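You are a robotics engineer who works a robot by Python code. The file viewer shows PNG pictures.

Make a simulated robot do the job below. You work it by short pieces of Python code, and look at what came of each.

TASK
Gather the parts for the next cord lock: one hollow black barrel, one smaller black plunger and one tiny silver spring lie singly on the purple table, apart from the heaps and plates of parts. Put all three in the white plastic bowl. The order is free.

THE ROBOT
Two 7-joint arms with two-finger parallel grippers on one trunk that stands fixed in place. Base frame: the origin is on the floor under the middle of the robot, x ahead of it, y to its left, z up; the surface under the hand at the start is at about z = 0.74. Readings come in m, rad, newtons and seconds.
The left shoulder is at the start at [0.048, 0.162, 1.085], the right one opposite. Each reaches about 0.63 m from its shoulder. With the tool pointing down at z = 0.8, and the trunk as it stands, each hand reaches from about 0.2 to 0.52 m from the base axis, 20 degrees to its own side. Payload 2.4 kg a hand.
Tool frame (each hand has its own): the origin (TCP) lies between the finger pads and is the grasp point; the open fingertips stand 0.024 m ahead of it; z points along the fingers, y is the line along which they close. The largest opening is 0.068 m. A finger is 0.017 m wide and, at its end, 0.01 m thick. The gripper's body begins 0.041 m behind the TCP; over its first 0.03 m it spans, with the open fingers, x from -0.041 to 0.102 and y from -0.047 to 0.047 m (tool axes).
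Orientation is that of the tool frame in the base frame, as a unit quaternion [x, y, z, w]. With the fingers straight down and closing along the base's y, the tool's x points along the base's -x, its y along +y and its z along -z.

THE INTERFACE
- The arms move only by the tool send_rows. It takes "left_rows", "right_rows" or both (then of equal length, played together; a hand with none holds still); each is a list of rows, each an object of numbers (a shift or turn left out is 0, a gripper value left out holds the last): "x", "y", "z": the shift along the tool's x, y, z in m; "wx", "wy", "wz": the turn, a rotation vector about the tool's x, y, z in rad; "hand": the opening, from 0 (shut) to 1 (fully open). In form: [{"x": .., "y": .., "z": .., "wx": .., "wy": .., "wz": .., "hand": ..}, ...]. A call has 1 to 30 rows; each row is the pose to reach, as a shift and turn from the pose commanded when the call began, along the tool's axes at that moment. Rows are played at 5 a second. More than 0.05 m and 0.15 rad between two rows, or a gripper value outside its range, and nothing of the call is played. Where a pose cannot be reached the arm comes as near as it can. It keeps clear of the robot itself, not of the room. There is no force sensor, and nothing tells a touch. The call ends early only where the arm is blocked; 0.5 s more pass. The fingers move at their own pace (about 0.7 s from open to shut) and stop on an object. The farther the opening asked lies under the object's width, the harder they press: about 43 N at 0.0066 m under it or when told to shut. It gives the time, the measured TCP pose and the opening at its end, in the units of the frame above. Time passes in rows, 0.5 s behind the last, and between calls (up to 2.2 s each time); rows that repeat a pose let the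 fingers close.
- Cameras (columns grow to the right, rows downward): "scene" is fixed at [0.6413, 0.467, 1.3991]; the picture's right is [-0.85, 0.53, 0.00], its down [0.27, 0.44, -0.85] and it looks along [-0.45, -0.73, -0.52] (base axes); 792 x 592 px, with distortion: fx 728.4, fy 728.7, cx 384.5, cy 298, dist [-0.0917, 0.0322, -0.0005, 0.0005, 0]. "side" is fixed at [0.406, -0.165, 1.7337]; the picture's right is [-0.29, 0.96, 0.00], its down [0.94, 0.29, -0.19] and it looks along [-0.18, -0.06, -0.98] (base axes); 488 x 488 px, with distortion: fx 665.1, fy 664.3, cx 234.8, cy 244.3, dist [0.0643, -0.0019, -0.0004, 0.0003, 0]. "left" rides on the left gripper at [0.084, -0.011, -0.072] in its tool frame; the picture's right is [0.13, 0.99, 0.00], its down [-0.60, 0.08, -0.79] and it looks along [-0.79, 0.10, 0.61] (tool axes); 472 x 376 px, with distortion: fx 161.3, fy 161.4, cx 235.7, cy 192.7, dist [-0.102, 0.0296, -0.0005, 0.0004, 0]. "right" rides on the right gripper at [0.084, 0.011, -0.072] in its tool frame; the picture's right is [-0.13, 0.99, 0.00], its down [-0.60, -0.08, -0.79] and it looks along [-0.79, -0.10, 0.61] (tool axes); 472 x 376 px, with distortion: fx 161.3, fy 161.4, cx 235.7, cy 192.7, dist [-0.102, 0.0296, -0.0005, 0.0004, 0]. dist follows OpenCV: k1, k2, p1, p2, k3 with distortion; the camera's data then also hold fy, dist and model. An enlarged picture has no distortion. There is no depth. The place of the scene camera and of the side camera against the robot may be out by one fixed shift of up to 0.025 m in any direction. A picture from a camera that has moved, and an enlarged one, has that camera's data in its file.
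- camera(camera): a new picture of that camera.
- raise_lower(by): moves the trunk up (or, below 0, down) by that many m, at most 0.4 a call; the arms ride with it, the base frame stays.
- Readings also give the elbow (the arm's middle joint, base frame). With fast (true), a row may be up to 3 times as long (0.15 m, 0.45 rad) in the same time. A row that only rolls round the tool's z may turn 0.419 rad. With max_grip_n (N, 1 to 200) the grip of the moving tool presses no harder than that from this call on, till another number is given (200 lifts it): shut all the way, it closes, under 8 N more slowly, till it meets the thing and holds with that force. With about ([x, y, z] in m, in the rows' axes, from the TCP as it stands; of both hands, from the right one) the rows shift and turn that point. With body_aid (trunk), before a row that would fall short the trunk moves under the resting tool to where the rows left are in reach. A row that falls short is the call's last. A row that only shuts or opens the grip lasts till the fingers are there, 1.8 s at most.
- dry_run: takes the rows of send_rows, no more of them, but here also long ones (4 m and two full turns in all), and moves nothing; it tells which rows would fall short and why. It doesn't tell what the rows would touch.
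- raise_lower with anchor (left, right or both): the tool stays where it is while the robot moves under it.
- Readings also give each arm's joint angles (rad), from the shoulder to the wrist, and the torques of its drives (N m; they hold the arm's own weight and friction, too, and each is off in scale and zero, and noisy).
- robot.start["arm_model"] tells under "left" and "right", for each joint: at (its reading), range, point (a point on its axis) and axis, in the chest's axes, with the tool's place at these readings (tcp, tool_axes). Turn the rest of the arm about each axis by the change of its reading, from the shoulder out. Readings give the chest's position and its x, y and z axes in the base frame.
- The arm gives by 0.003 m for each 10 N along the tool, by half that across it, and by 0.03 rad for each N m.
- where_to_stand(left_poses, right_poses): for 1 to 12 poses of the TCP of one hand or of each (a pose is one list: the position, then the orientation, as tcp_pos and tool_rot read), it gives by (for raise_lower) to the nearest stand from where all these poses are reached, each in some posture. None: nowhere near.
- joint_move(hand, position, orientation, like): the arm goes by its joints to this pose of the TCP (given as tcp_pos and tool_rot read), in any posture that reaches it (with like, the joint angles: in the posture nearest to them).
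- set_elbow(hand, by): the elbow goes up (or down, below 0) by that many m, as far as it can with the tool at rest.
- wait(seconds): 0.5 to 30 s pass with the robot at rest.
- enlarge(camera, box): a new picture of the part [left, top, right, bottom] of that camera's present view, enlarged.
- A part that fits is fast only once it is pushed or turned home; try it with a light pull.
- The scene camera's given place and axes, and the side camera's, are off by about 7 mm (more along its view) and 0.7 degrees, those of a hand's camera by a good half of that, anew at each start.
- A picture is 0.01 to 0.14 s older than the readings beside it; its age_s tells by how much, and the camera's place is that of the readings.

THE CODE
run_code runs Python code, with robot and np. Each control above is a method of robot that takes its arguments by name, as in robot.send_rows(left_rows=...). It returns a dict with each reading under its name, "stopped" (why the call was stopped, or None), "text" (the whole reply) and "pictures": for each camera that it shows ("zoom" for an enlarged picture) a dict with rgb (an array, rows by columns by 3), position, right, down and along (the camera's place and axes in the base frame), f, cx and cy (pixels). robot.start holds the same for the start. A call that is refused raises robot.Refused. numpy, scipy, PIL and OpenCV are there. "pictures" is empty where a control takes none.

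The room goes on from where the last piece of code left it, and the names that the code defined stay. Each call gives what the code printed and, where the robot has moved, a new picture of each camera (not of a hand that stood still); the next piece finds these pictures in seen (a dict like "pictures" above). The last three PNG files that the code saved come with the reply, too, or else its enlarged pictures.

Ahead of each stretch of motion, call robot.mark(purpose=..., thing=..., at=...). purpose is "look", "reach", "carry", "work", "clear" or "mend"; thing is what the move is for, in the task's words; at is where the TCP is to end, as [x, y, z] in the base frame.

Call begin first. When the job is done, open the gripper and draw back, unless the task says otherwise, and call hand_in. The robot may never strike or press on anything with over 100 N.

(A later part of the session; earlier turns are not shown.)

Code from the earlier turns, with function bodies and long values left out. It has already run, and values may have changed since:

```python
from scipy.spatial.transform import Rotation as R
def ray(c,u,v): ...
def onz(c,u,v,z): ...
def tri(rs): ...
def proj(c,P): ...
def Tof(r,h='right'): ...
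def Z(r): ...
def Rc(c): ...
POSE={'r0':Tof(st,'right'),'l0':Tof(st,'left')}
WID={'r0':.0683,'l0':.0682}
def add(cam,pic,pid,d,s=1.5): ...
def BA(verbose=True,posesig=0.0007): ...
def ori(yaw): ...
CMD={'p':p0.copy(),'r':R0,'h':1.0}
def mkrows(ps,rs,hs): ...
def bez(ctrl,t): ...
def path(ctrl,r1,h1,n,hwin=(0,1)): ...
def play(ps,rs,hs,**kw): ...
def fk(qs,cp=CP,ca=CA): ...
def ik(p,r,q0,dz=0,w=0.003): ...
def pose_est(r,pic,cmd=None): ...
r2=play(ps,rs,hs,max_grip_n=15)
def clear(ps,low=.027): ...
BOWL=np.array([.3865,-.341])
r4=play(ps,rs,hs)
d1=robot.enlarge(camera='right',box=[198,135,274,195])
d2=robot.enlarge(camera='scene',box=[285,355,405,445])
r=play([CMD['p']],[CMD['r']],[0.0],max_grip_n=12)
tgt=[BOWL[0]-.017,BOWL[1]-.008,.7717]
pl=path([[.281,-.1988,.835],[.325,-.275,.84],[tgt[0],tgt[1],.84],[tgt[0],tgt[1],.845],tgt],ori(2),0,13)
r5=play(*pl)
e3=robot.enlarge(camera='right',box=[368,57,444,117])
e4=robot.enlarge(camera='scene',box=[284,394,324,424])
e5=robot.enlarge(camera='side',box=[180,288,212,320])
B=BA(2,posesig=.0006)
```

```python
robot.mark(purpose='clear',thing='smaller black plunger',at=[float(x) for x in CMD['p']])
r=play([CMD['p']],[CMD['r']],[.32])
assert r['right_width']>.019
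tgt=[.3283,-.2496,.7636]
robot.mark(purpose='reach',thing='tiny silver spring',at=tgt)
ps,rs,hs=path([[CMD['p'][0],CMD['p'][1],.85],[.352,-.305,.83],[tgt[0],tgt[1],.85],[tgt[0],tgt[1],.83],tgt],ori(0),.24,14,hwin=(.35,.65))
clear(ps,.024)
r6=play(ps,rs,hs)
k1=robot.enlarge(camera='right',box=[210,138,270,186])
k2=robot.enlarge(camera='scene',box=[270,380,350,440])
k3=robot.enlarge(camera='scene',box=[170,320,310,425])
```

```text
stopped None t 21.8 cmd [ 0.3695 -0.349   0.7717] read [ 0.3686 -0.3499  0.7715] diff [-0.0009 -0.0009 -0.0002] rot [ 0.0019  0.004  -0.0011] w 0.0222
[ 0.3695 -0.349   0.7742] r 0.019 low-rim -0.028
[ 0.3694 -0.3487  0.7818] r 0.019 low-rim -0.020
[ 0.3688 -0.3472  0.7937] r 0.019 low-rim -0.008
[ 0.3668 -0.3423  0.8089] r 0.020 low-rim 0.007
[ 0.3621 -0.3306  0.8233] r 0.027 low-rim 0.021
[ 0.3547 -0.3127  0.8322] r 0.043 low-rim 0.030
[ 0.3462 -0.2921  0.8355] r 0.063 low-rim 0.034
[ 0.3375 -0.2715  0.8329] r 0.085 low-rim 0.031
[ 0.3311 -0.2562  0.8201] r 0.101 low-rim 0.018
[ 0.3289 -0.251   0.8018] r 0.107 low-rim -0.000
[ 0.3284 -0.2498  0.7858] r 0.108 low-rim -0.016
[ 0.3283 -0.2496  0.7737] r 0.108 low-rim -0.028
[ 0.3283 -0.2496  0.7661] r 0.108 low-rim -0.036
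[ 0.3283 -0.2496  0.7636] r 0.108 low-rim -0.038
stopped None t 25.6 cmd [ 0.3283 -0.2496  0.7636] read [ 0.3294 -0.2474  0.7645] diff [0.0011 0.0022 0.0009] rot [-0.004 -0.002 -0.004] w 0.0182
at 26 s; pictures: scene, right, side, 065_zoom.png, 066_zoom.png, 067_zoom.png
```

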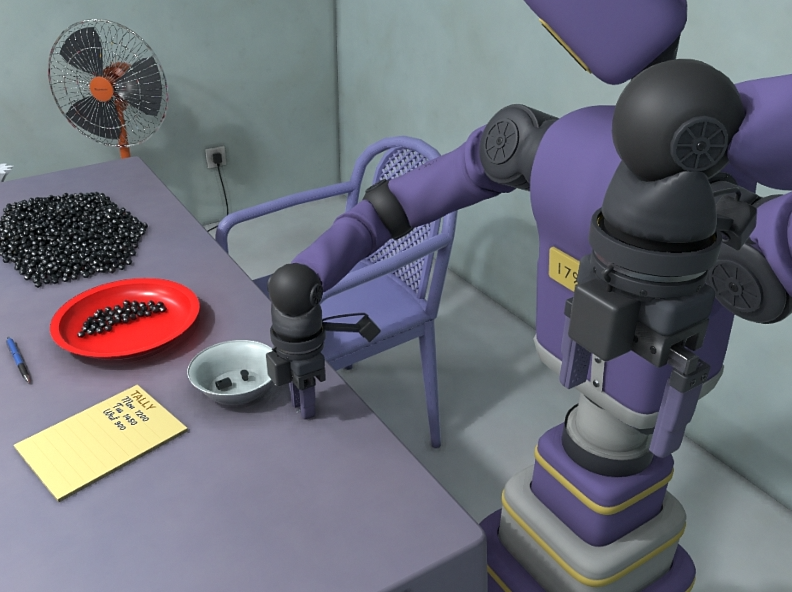

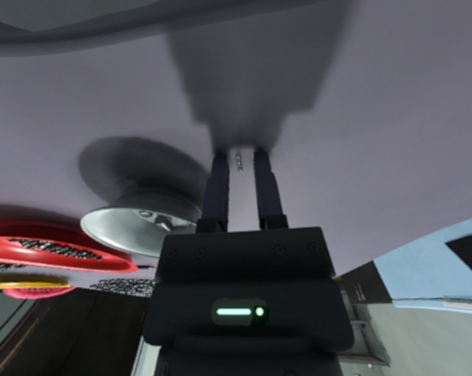

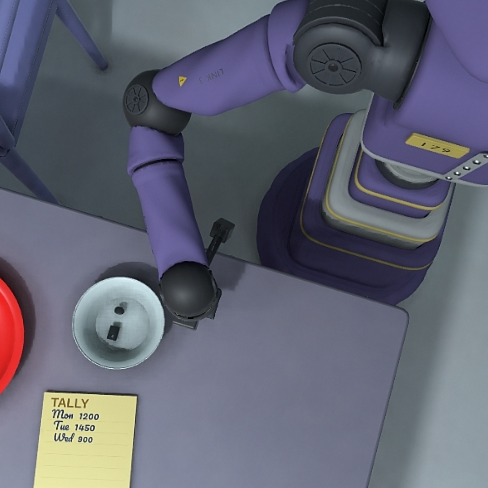

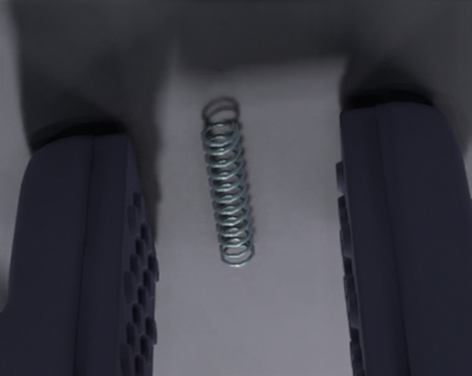

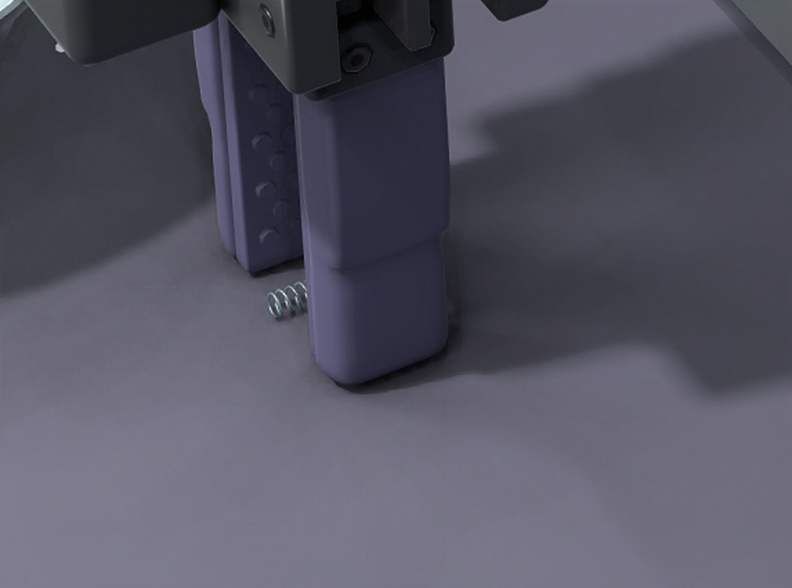

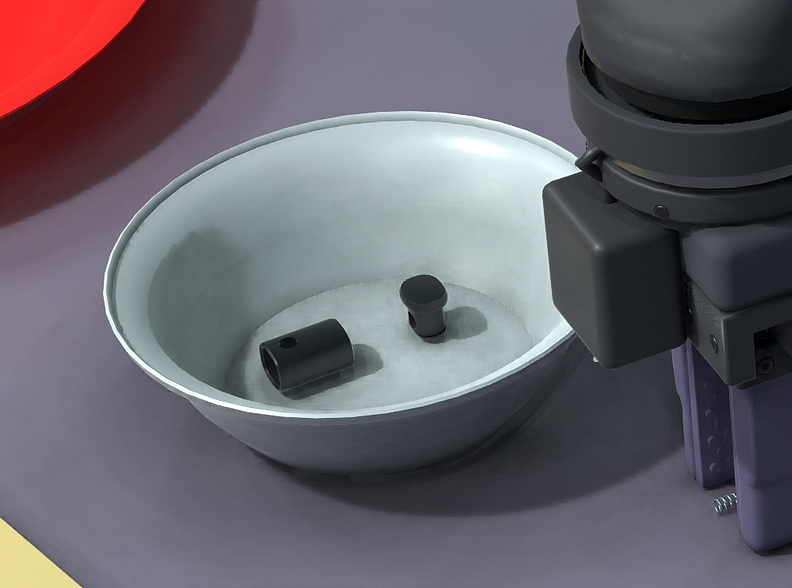

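```python
POSE['r6']=pose_est(r6,Z(k1),np.array(CMD['p'])); WID['r6']=.0182
add('right',Z(k1),'r6',{'sn':(221,134),'sf':(237,255),('F','r6',1,-1):(127,134),('F','r6',1,1):(341,112)},2.5)
add('scene',Z(k2),None,{'sf':(275,303),('F','r6',-1,-1):(250,273)},2)
B=BA(1,posesig=.0008)
p6=POSE['r6'][0]+B['pp']['r6'][:3]; q6=POSE['r6'][1]*R.from_rotvec(B['pp']['r6'][3:])
print(p6)
for n in ('sn','sf'): print(n,q6.inv().apply(B['pt'][n]-p6))
print(r6['right_joint torques'],r4['right_joint torques'],r2['right_joint torques'])
```

```text
cost 19.300433860535612 cams {'scene': array([ 0.0003, -0.0017,  0.0018,  0.0026, -0.001 , -0.0038]), 'side': array([ 0.0006,  0.0021,  0.0034, -0.0041,  0.0035,  0.0011]), 'right': array([-0.0038, -0.0008,  0.0023, -0.0014, -0.0017,  0.0017])} sh [-0.0026 -0.0053 -0.0186] g [ 0.0009 -0.0005] pp {'l0': array([-0.0003,  0.0004,  0.    , -0.    ,  0.    ,  0.0001]), 'r0': array([ 0.0003, -0.0002,  0.0002,  0.    ,  0.    ,  0.0006]), 'r1': array([ 0.0005,  0.0002, -0.0005, -0.0005, -0.0003,  0.0004]), 'r2': array([ 0.0002,  0.0003,  0.0002,  0.    , -0.0001, -0.0001]), 'r4': array([-0.    , -0.0002,  0.0002,  0.0001, -0.    ,  0.    ]), 'r5': array([ 0.0002, -0.0004, -0.0003,  0.0003, -0.    ,  0.0001]), 'r6': array([-0.0007, -0.    ,  0.0003,  0.0001,  0.    , -0.    ])}
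bh [ 0.3542 -0.1695  0.7507] [0.0005 0.0005 0.0006]
n1 [ 0.5084 -0.4145  0.7456] [0.0007 0.0011 0.0011]
n2 [ 0.477  -0.2887  0.7457] [0.0006 0.0008 0.0009]
n3 [ 0.6515 -0.2452  0.7453] [0.0009 0.0013 0.0014]
n4 [ 0.6831 -0.3707  0.746 ] [0.0009 0.0016 0.0015]
pt [ 0.2812 -0.1986  0.7516] [0.0005 0.0005 0.0007]
sf [ 0.336  -0.2497  0.7412] [0.0004 0.0005 0.0005]
sn [ 0.3199 -0.2496  0.7412] [0.0004 0.0005 0.0005]
[ 0.3275 -0.2484  0.7644]
sn [ 0.0077 -0.0013  0.0231]
sf [-0.0084 -0.0014  0.0232]
[4.96, 4.86, 2.38, 1.56, -0.1, -0.02, -0.03] [3.9, 4.37, 2.05, 2.02, -0.08, -0.04, -0.03] [5.64, 1.65, 1.66, 1.92, 0.14, -0.21, -0.01]
at 26 s; pictures: none, as the robot has not moved
```

```python
t=CMD['p']+np.array([0,-.001,-.0008])
robot.mark(purpose='reach',thing='tiny silver spring',at=[float(x) for x in t])
r7=play([t,t,t],[CMD['r']]*3,[.17,.10,.015],max_grip_n=10)
m1=robot.enlarge(camera='right',box=[210,138,270,186])
m2=robot.enlarge(camera='scene',box=[270,380,350,440])
```

```text
stopped None t 26.7 cmd [ 0.3283 -0.2506  0.7628] read [ 0.3282 -0.2497  0.7652] diff [-0.0001  0.0009  0.0024] rot [-0.004  0.002 -0.002] w 0.0032
at 27 s; pictures: scene, right, side, 070_zoom.png, 071_zoom.png
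```

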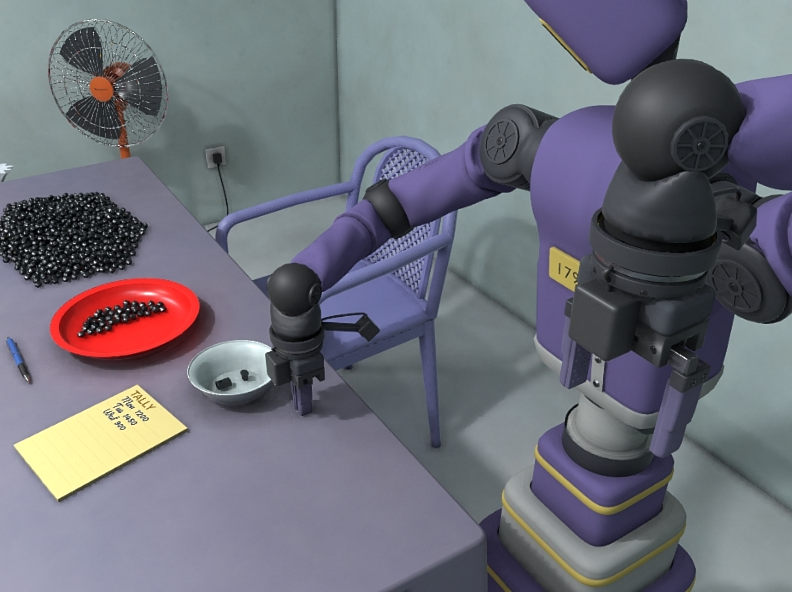

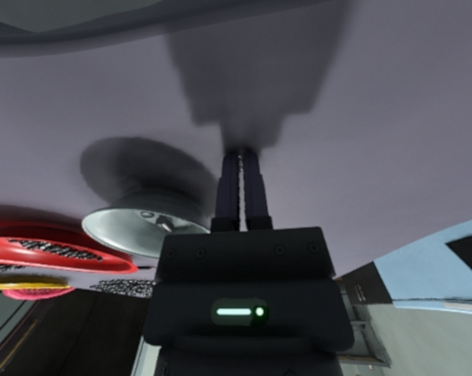

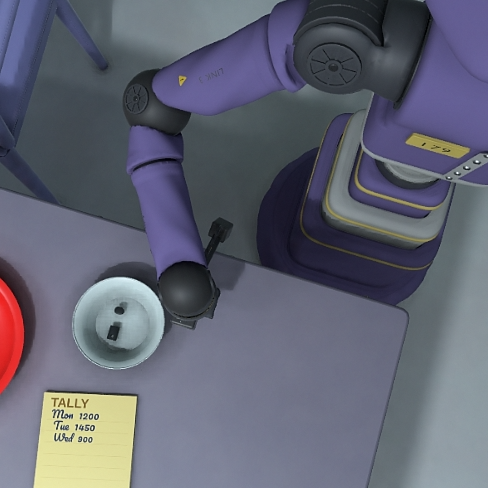

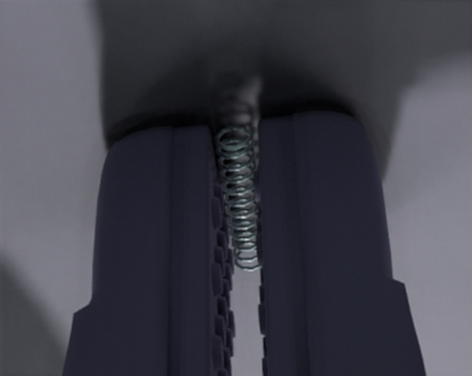

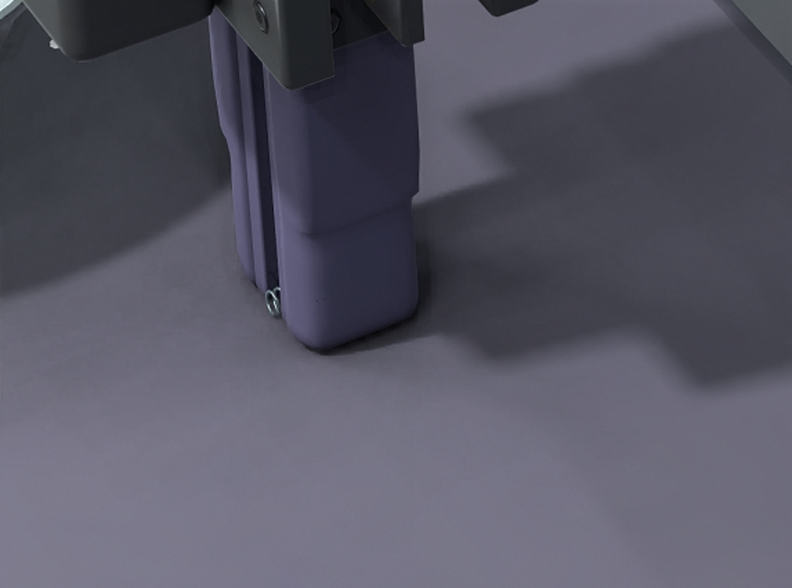

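```python
tgt=[BOWL[0]+.000,BOWL[1]+.018,.7695]
robot.mark(purpose='carry',thing='tiny silver spring',at=[float(x) for x in tgt])
p=CMD['p']
pl=path([[p[0],p[1],.835],[.35,-.28,.83],[tgt[0],tgt[1],.835],[tgt[0],tgt[1],.83],tgt],ori(0),.015,13)
clear(pl[0],.026)
r8=play(*pl)
o1=robot.enlarge(camera='right',box=[200,130,280,194])
o2=robot.enlarge(camera='scene',box=[170,320,310,425])
```

```text
[ 0.3283 -0.2506  0.7654] r 0.107 low-rim -0.039
[ 0.3285 -0.2509  0.7731] r 0.107 low-rim -0.031
[ 0.3294 -0.2521  0.7854] r 0.106 low-rim -0.019
[ 0.3324 -0.2561  0.8009] r 0.101 low-rim -0.003
[ 0.3397 -0.2654  0.816 ] r 0.089 low-rim 0.012
[ 0.3514 -0.2801  0.8254] r 0.070 low-rim 0.021
[ 0.3649 -0.2969  0.8283] r 0.049 low-rim 0.024
[ 0.3778 -0.3126  0.8236] r 0.030 low-rim 0.020
[ 0.3848 -0.321   0.8084] r 0.020 low-rim 0.004
[ 0.3863 -0.3227  0.7922] r 0.018 low-rim -0.012
[ 0.3865 -0.323   0.7799] r 0.018 low-rim -0.024
[ 0.3865 -0.323   0.7721] r 0.018 low-rim -0.032
[ 0.3865 -0.323   0.7695] r 0.018 low-rim -0.035
stopped None t 29.6 cmd [ 0.3865 -0.323   0.7695] read [ 0.3868 -0.3229  0.7688] diff [ 0.0003  0.0001 -0.0007] rot [-0.006  0.002 -0.002] w 0.0032
at 30 s; pictures: scene, right, side, 074_zoom.png, 075_zoom.png
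```

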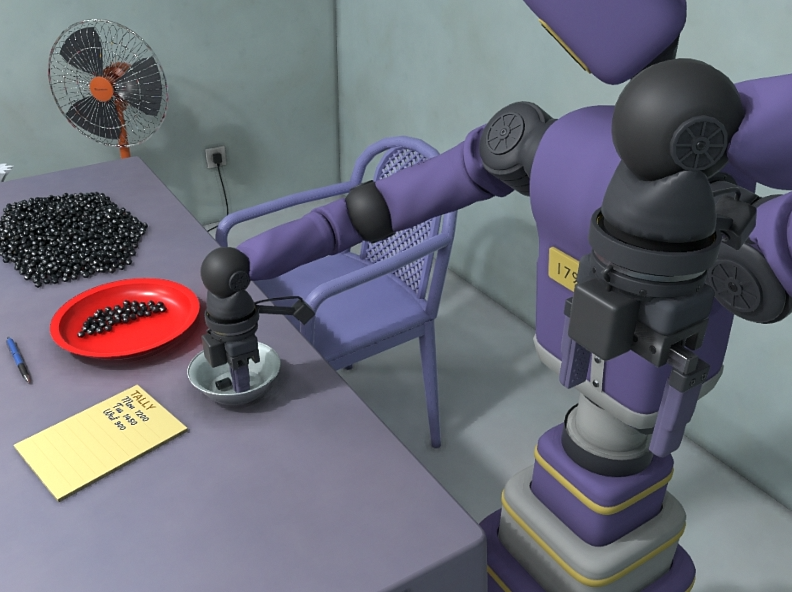

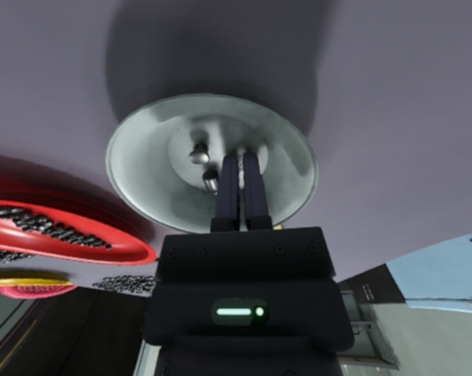

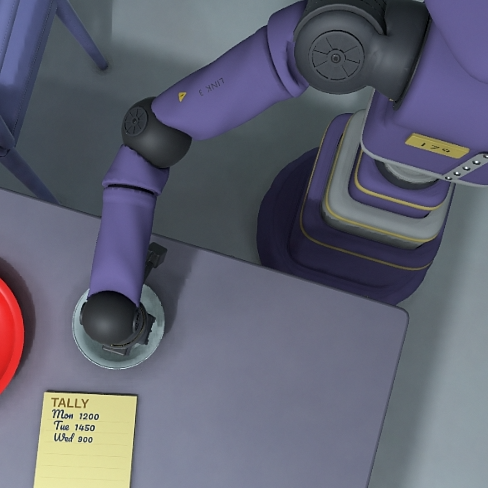

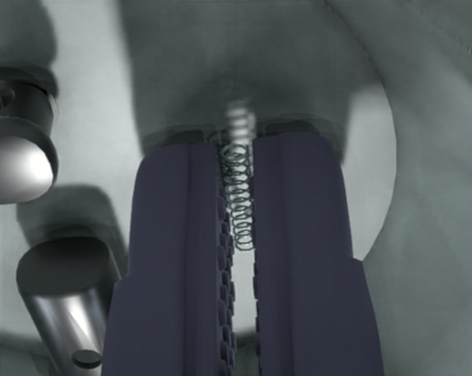

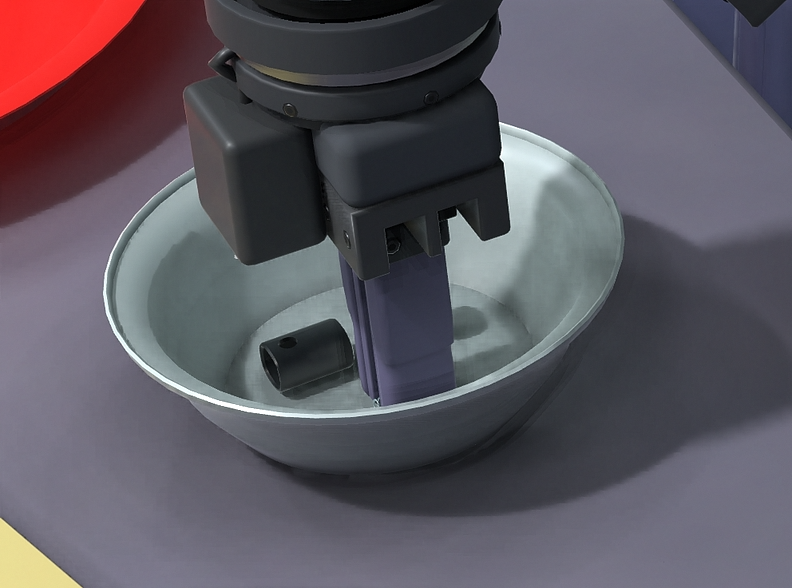

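```python
robot.mark(purpose='clear',thing='tiny silver spring',at=[.32,-.29,.92])
r9=play([CMD['p']],[CMD['r']],[.16])
o3=robot.enlarge(camera='right',box=[200,130,280,194])
```

```text
stopped None t 30.4 cmd [ 0.3865 -0.323   0.7695] read [ 0.3867 -0.3233  0.7689] diff [ 0.0002 -0.0003 -0.0006] rot [-0.002  0.    -0.002] w 0.0108
at 30 s; pictures: scene, right, side, 078_zoom.png
```

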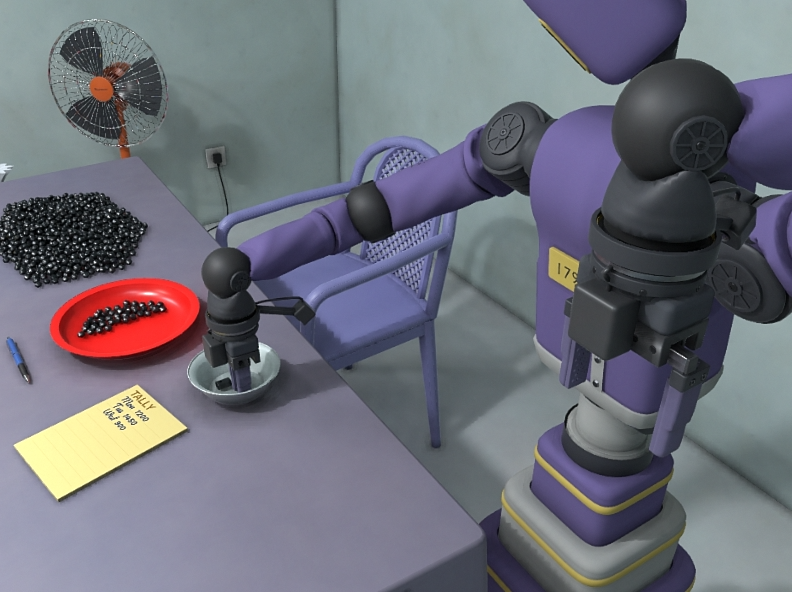

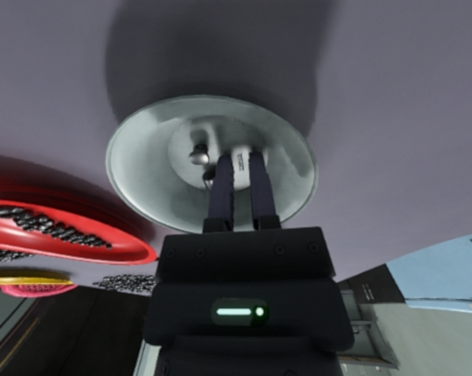

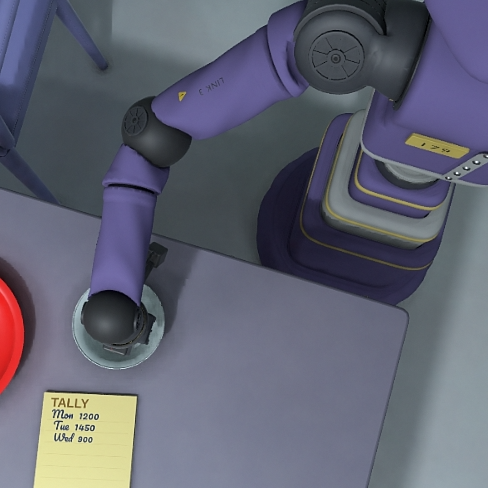

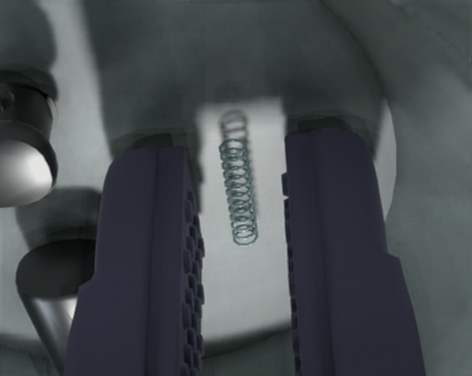

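```python
p=CMD['p']; tgt=[.31,-.29,.91]
robot.mark(purpose='clear',thing='white plastic bowl',at=tgt)
pl=path([[p[0],p[1],.85],[p[0]-.005,p[1],.885],tgt],ori(0),1.0,10,hwin=(.4,.9))
dr=robot.dry_run(right_rows=mkrows(*pl))['text']; print(dr)
assert 'every row is in reach' in dr
r10=play(*pl)
v1=robot.enlarge(camera='side',box=[60,265,180,385])
v2=robot.enlarge(camera='scene',box=[170,320,310,425])
v3=robot.enlarge(camera='right',box=[130,70,260,174])
```

```text
every row is in reach
stopped None t 32.7 cmd [ 0.31 -0.29  0.91] read [ 0.3104 -0.2889  0.9101] diff [0.0004 0.0011 0.0001] rot [ 0.004  0.002 -0.004] w 0.0679
at 33 s; pictures: scene, right, side, 082_zoom.png, 083_zoom.png, 084_zoom.png
```

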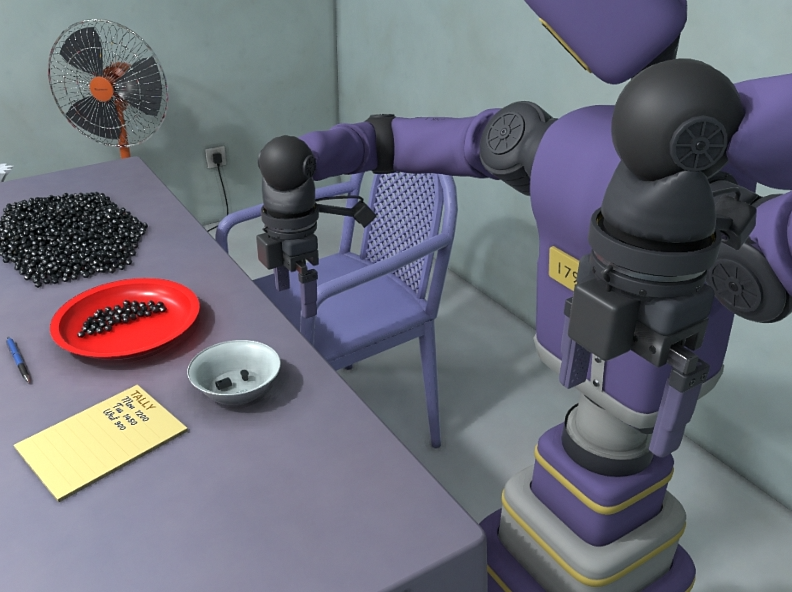

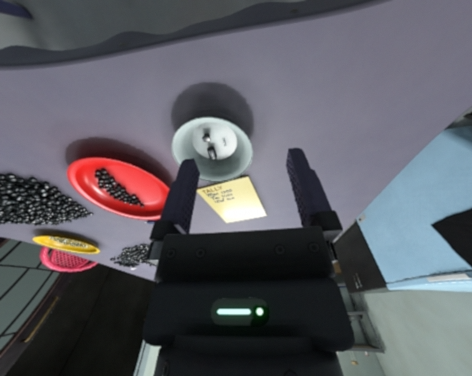

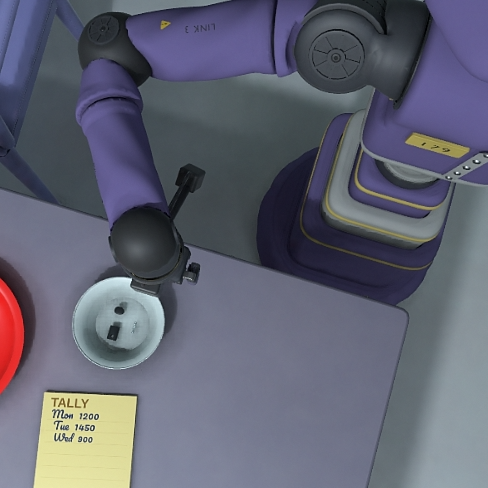

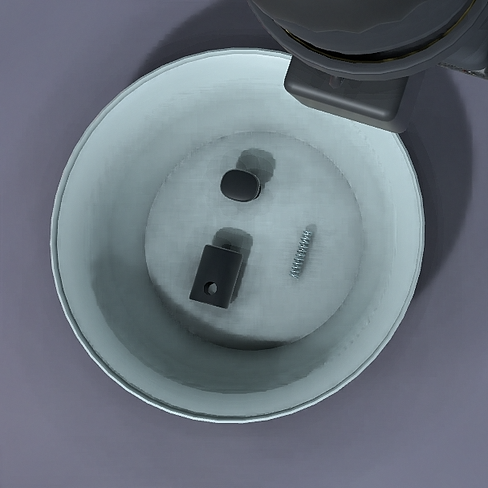

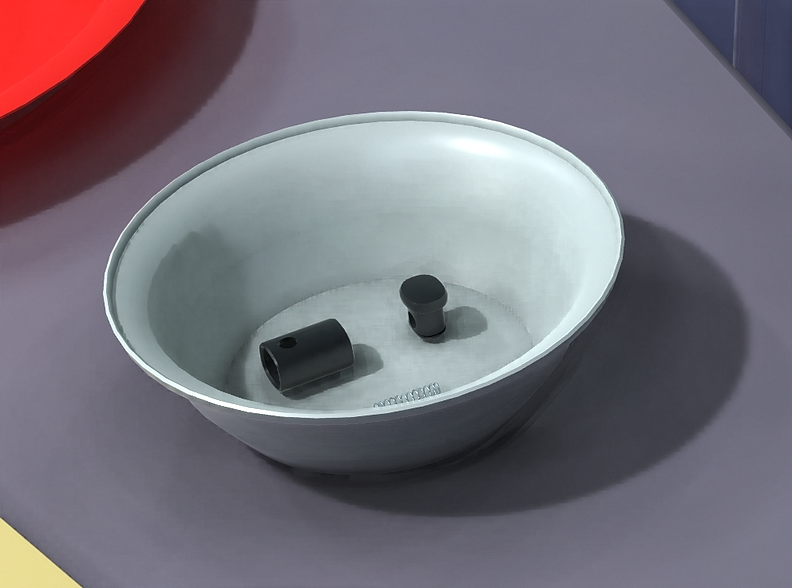

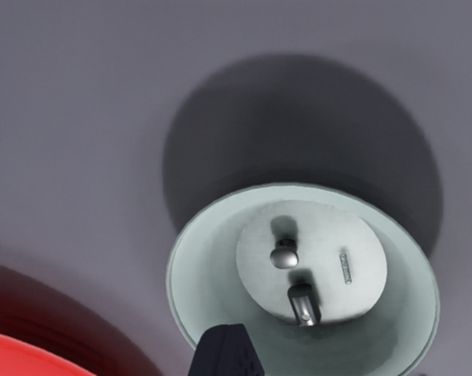

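Request:
hand_in()

```text
Handed in.
```

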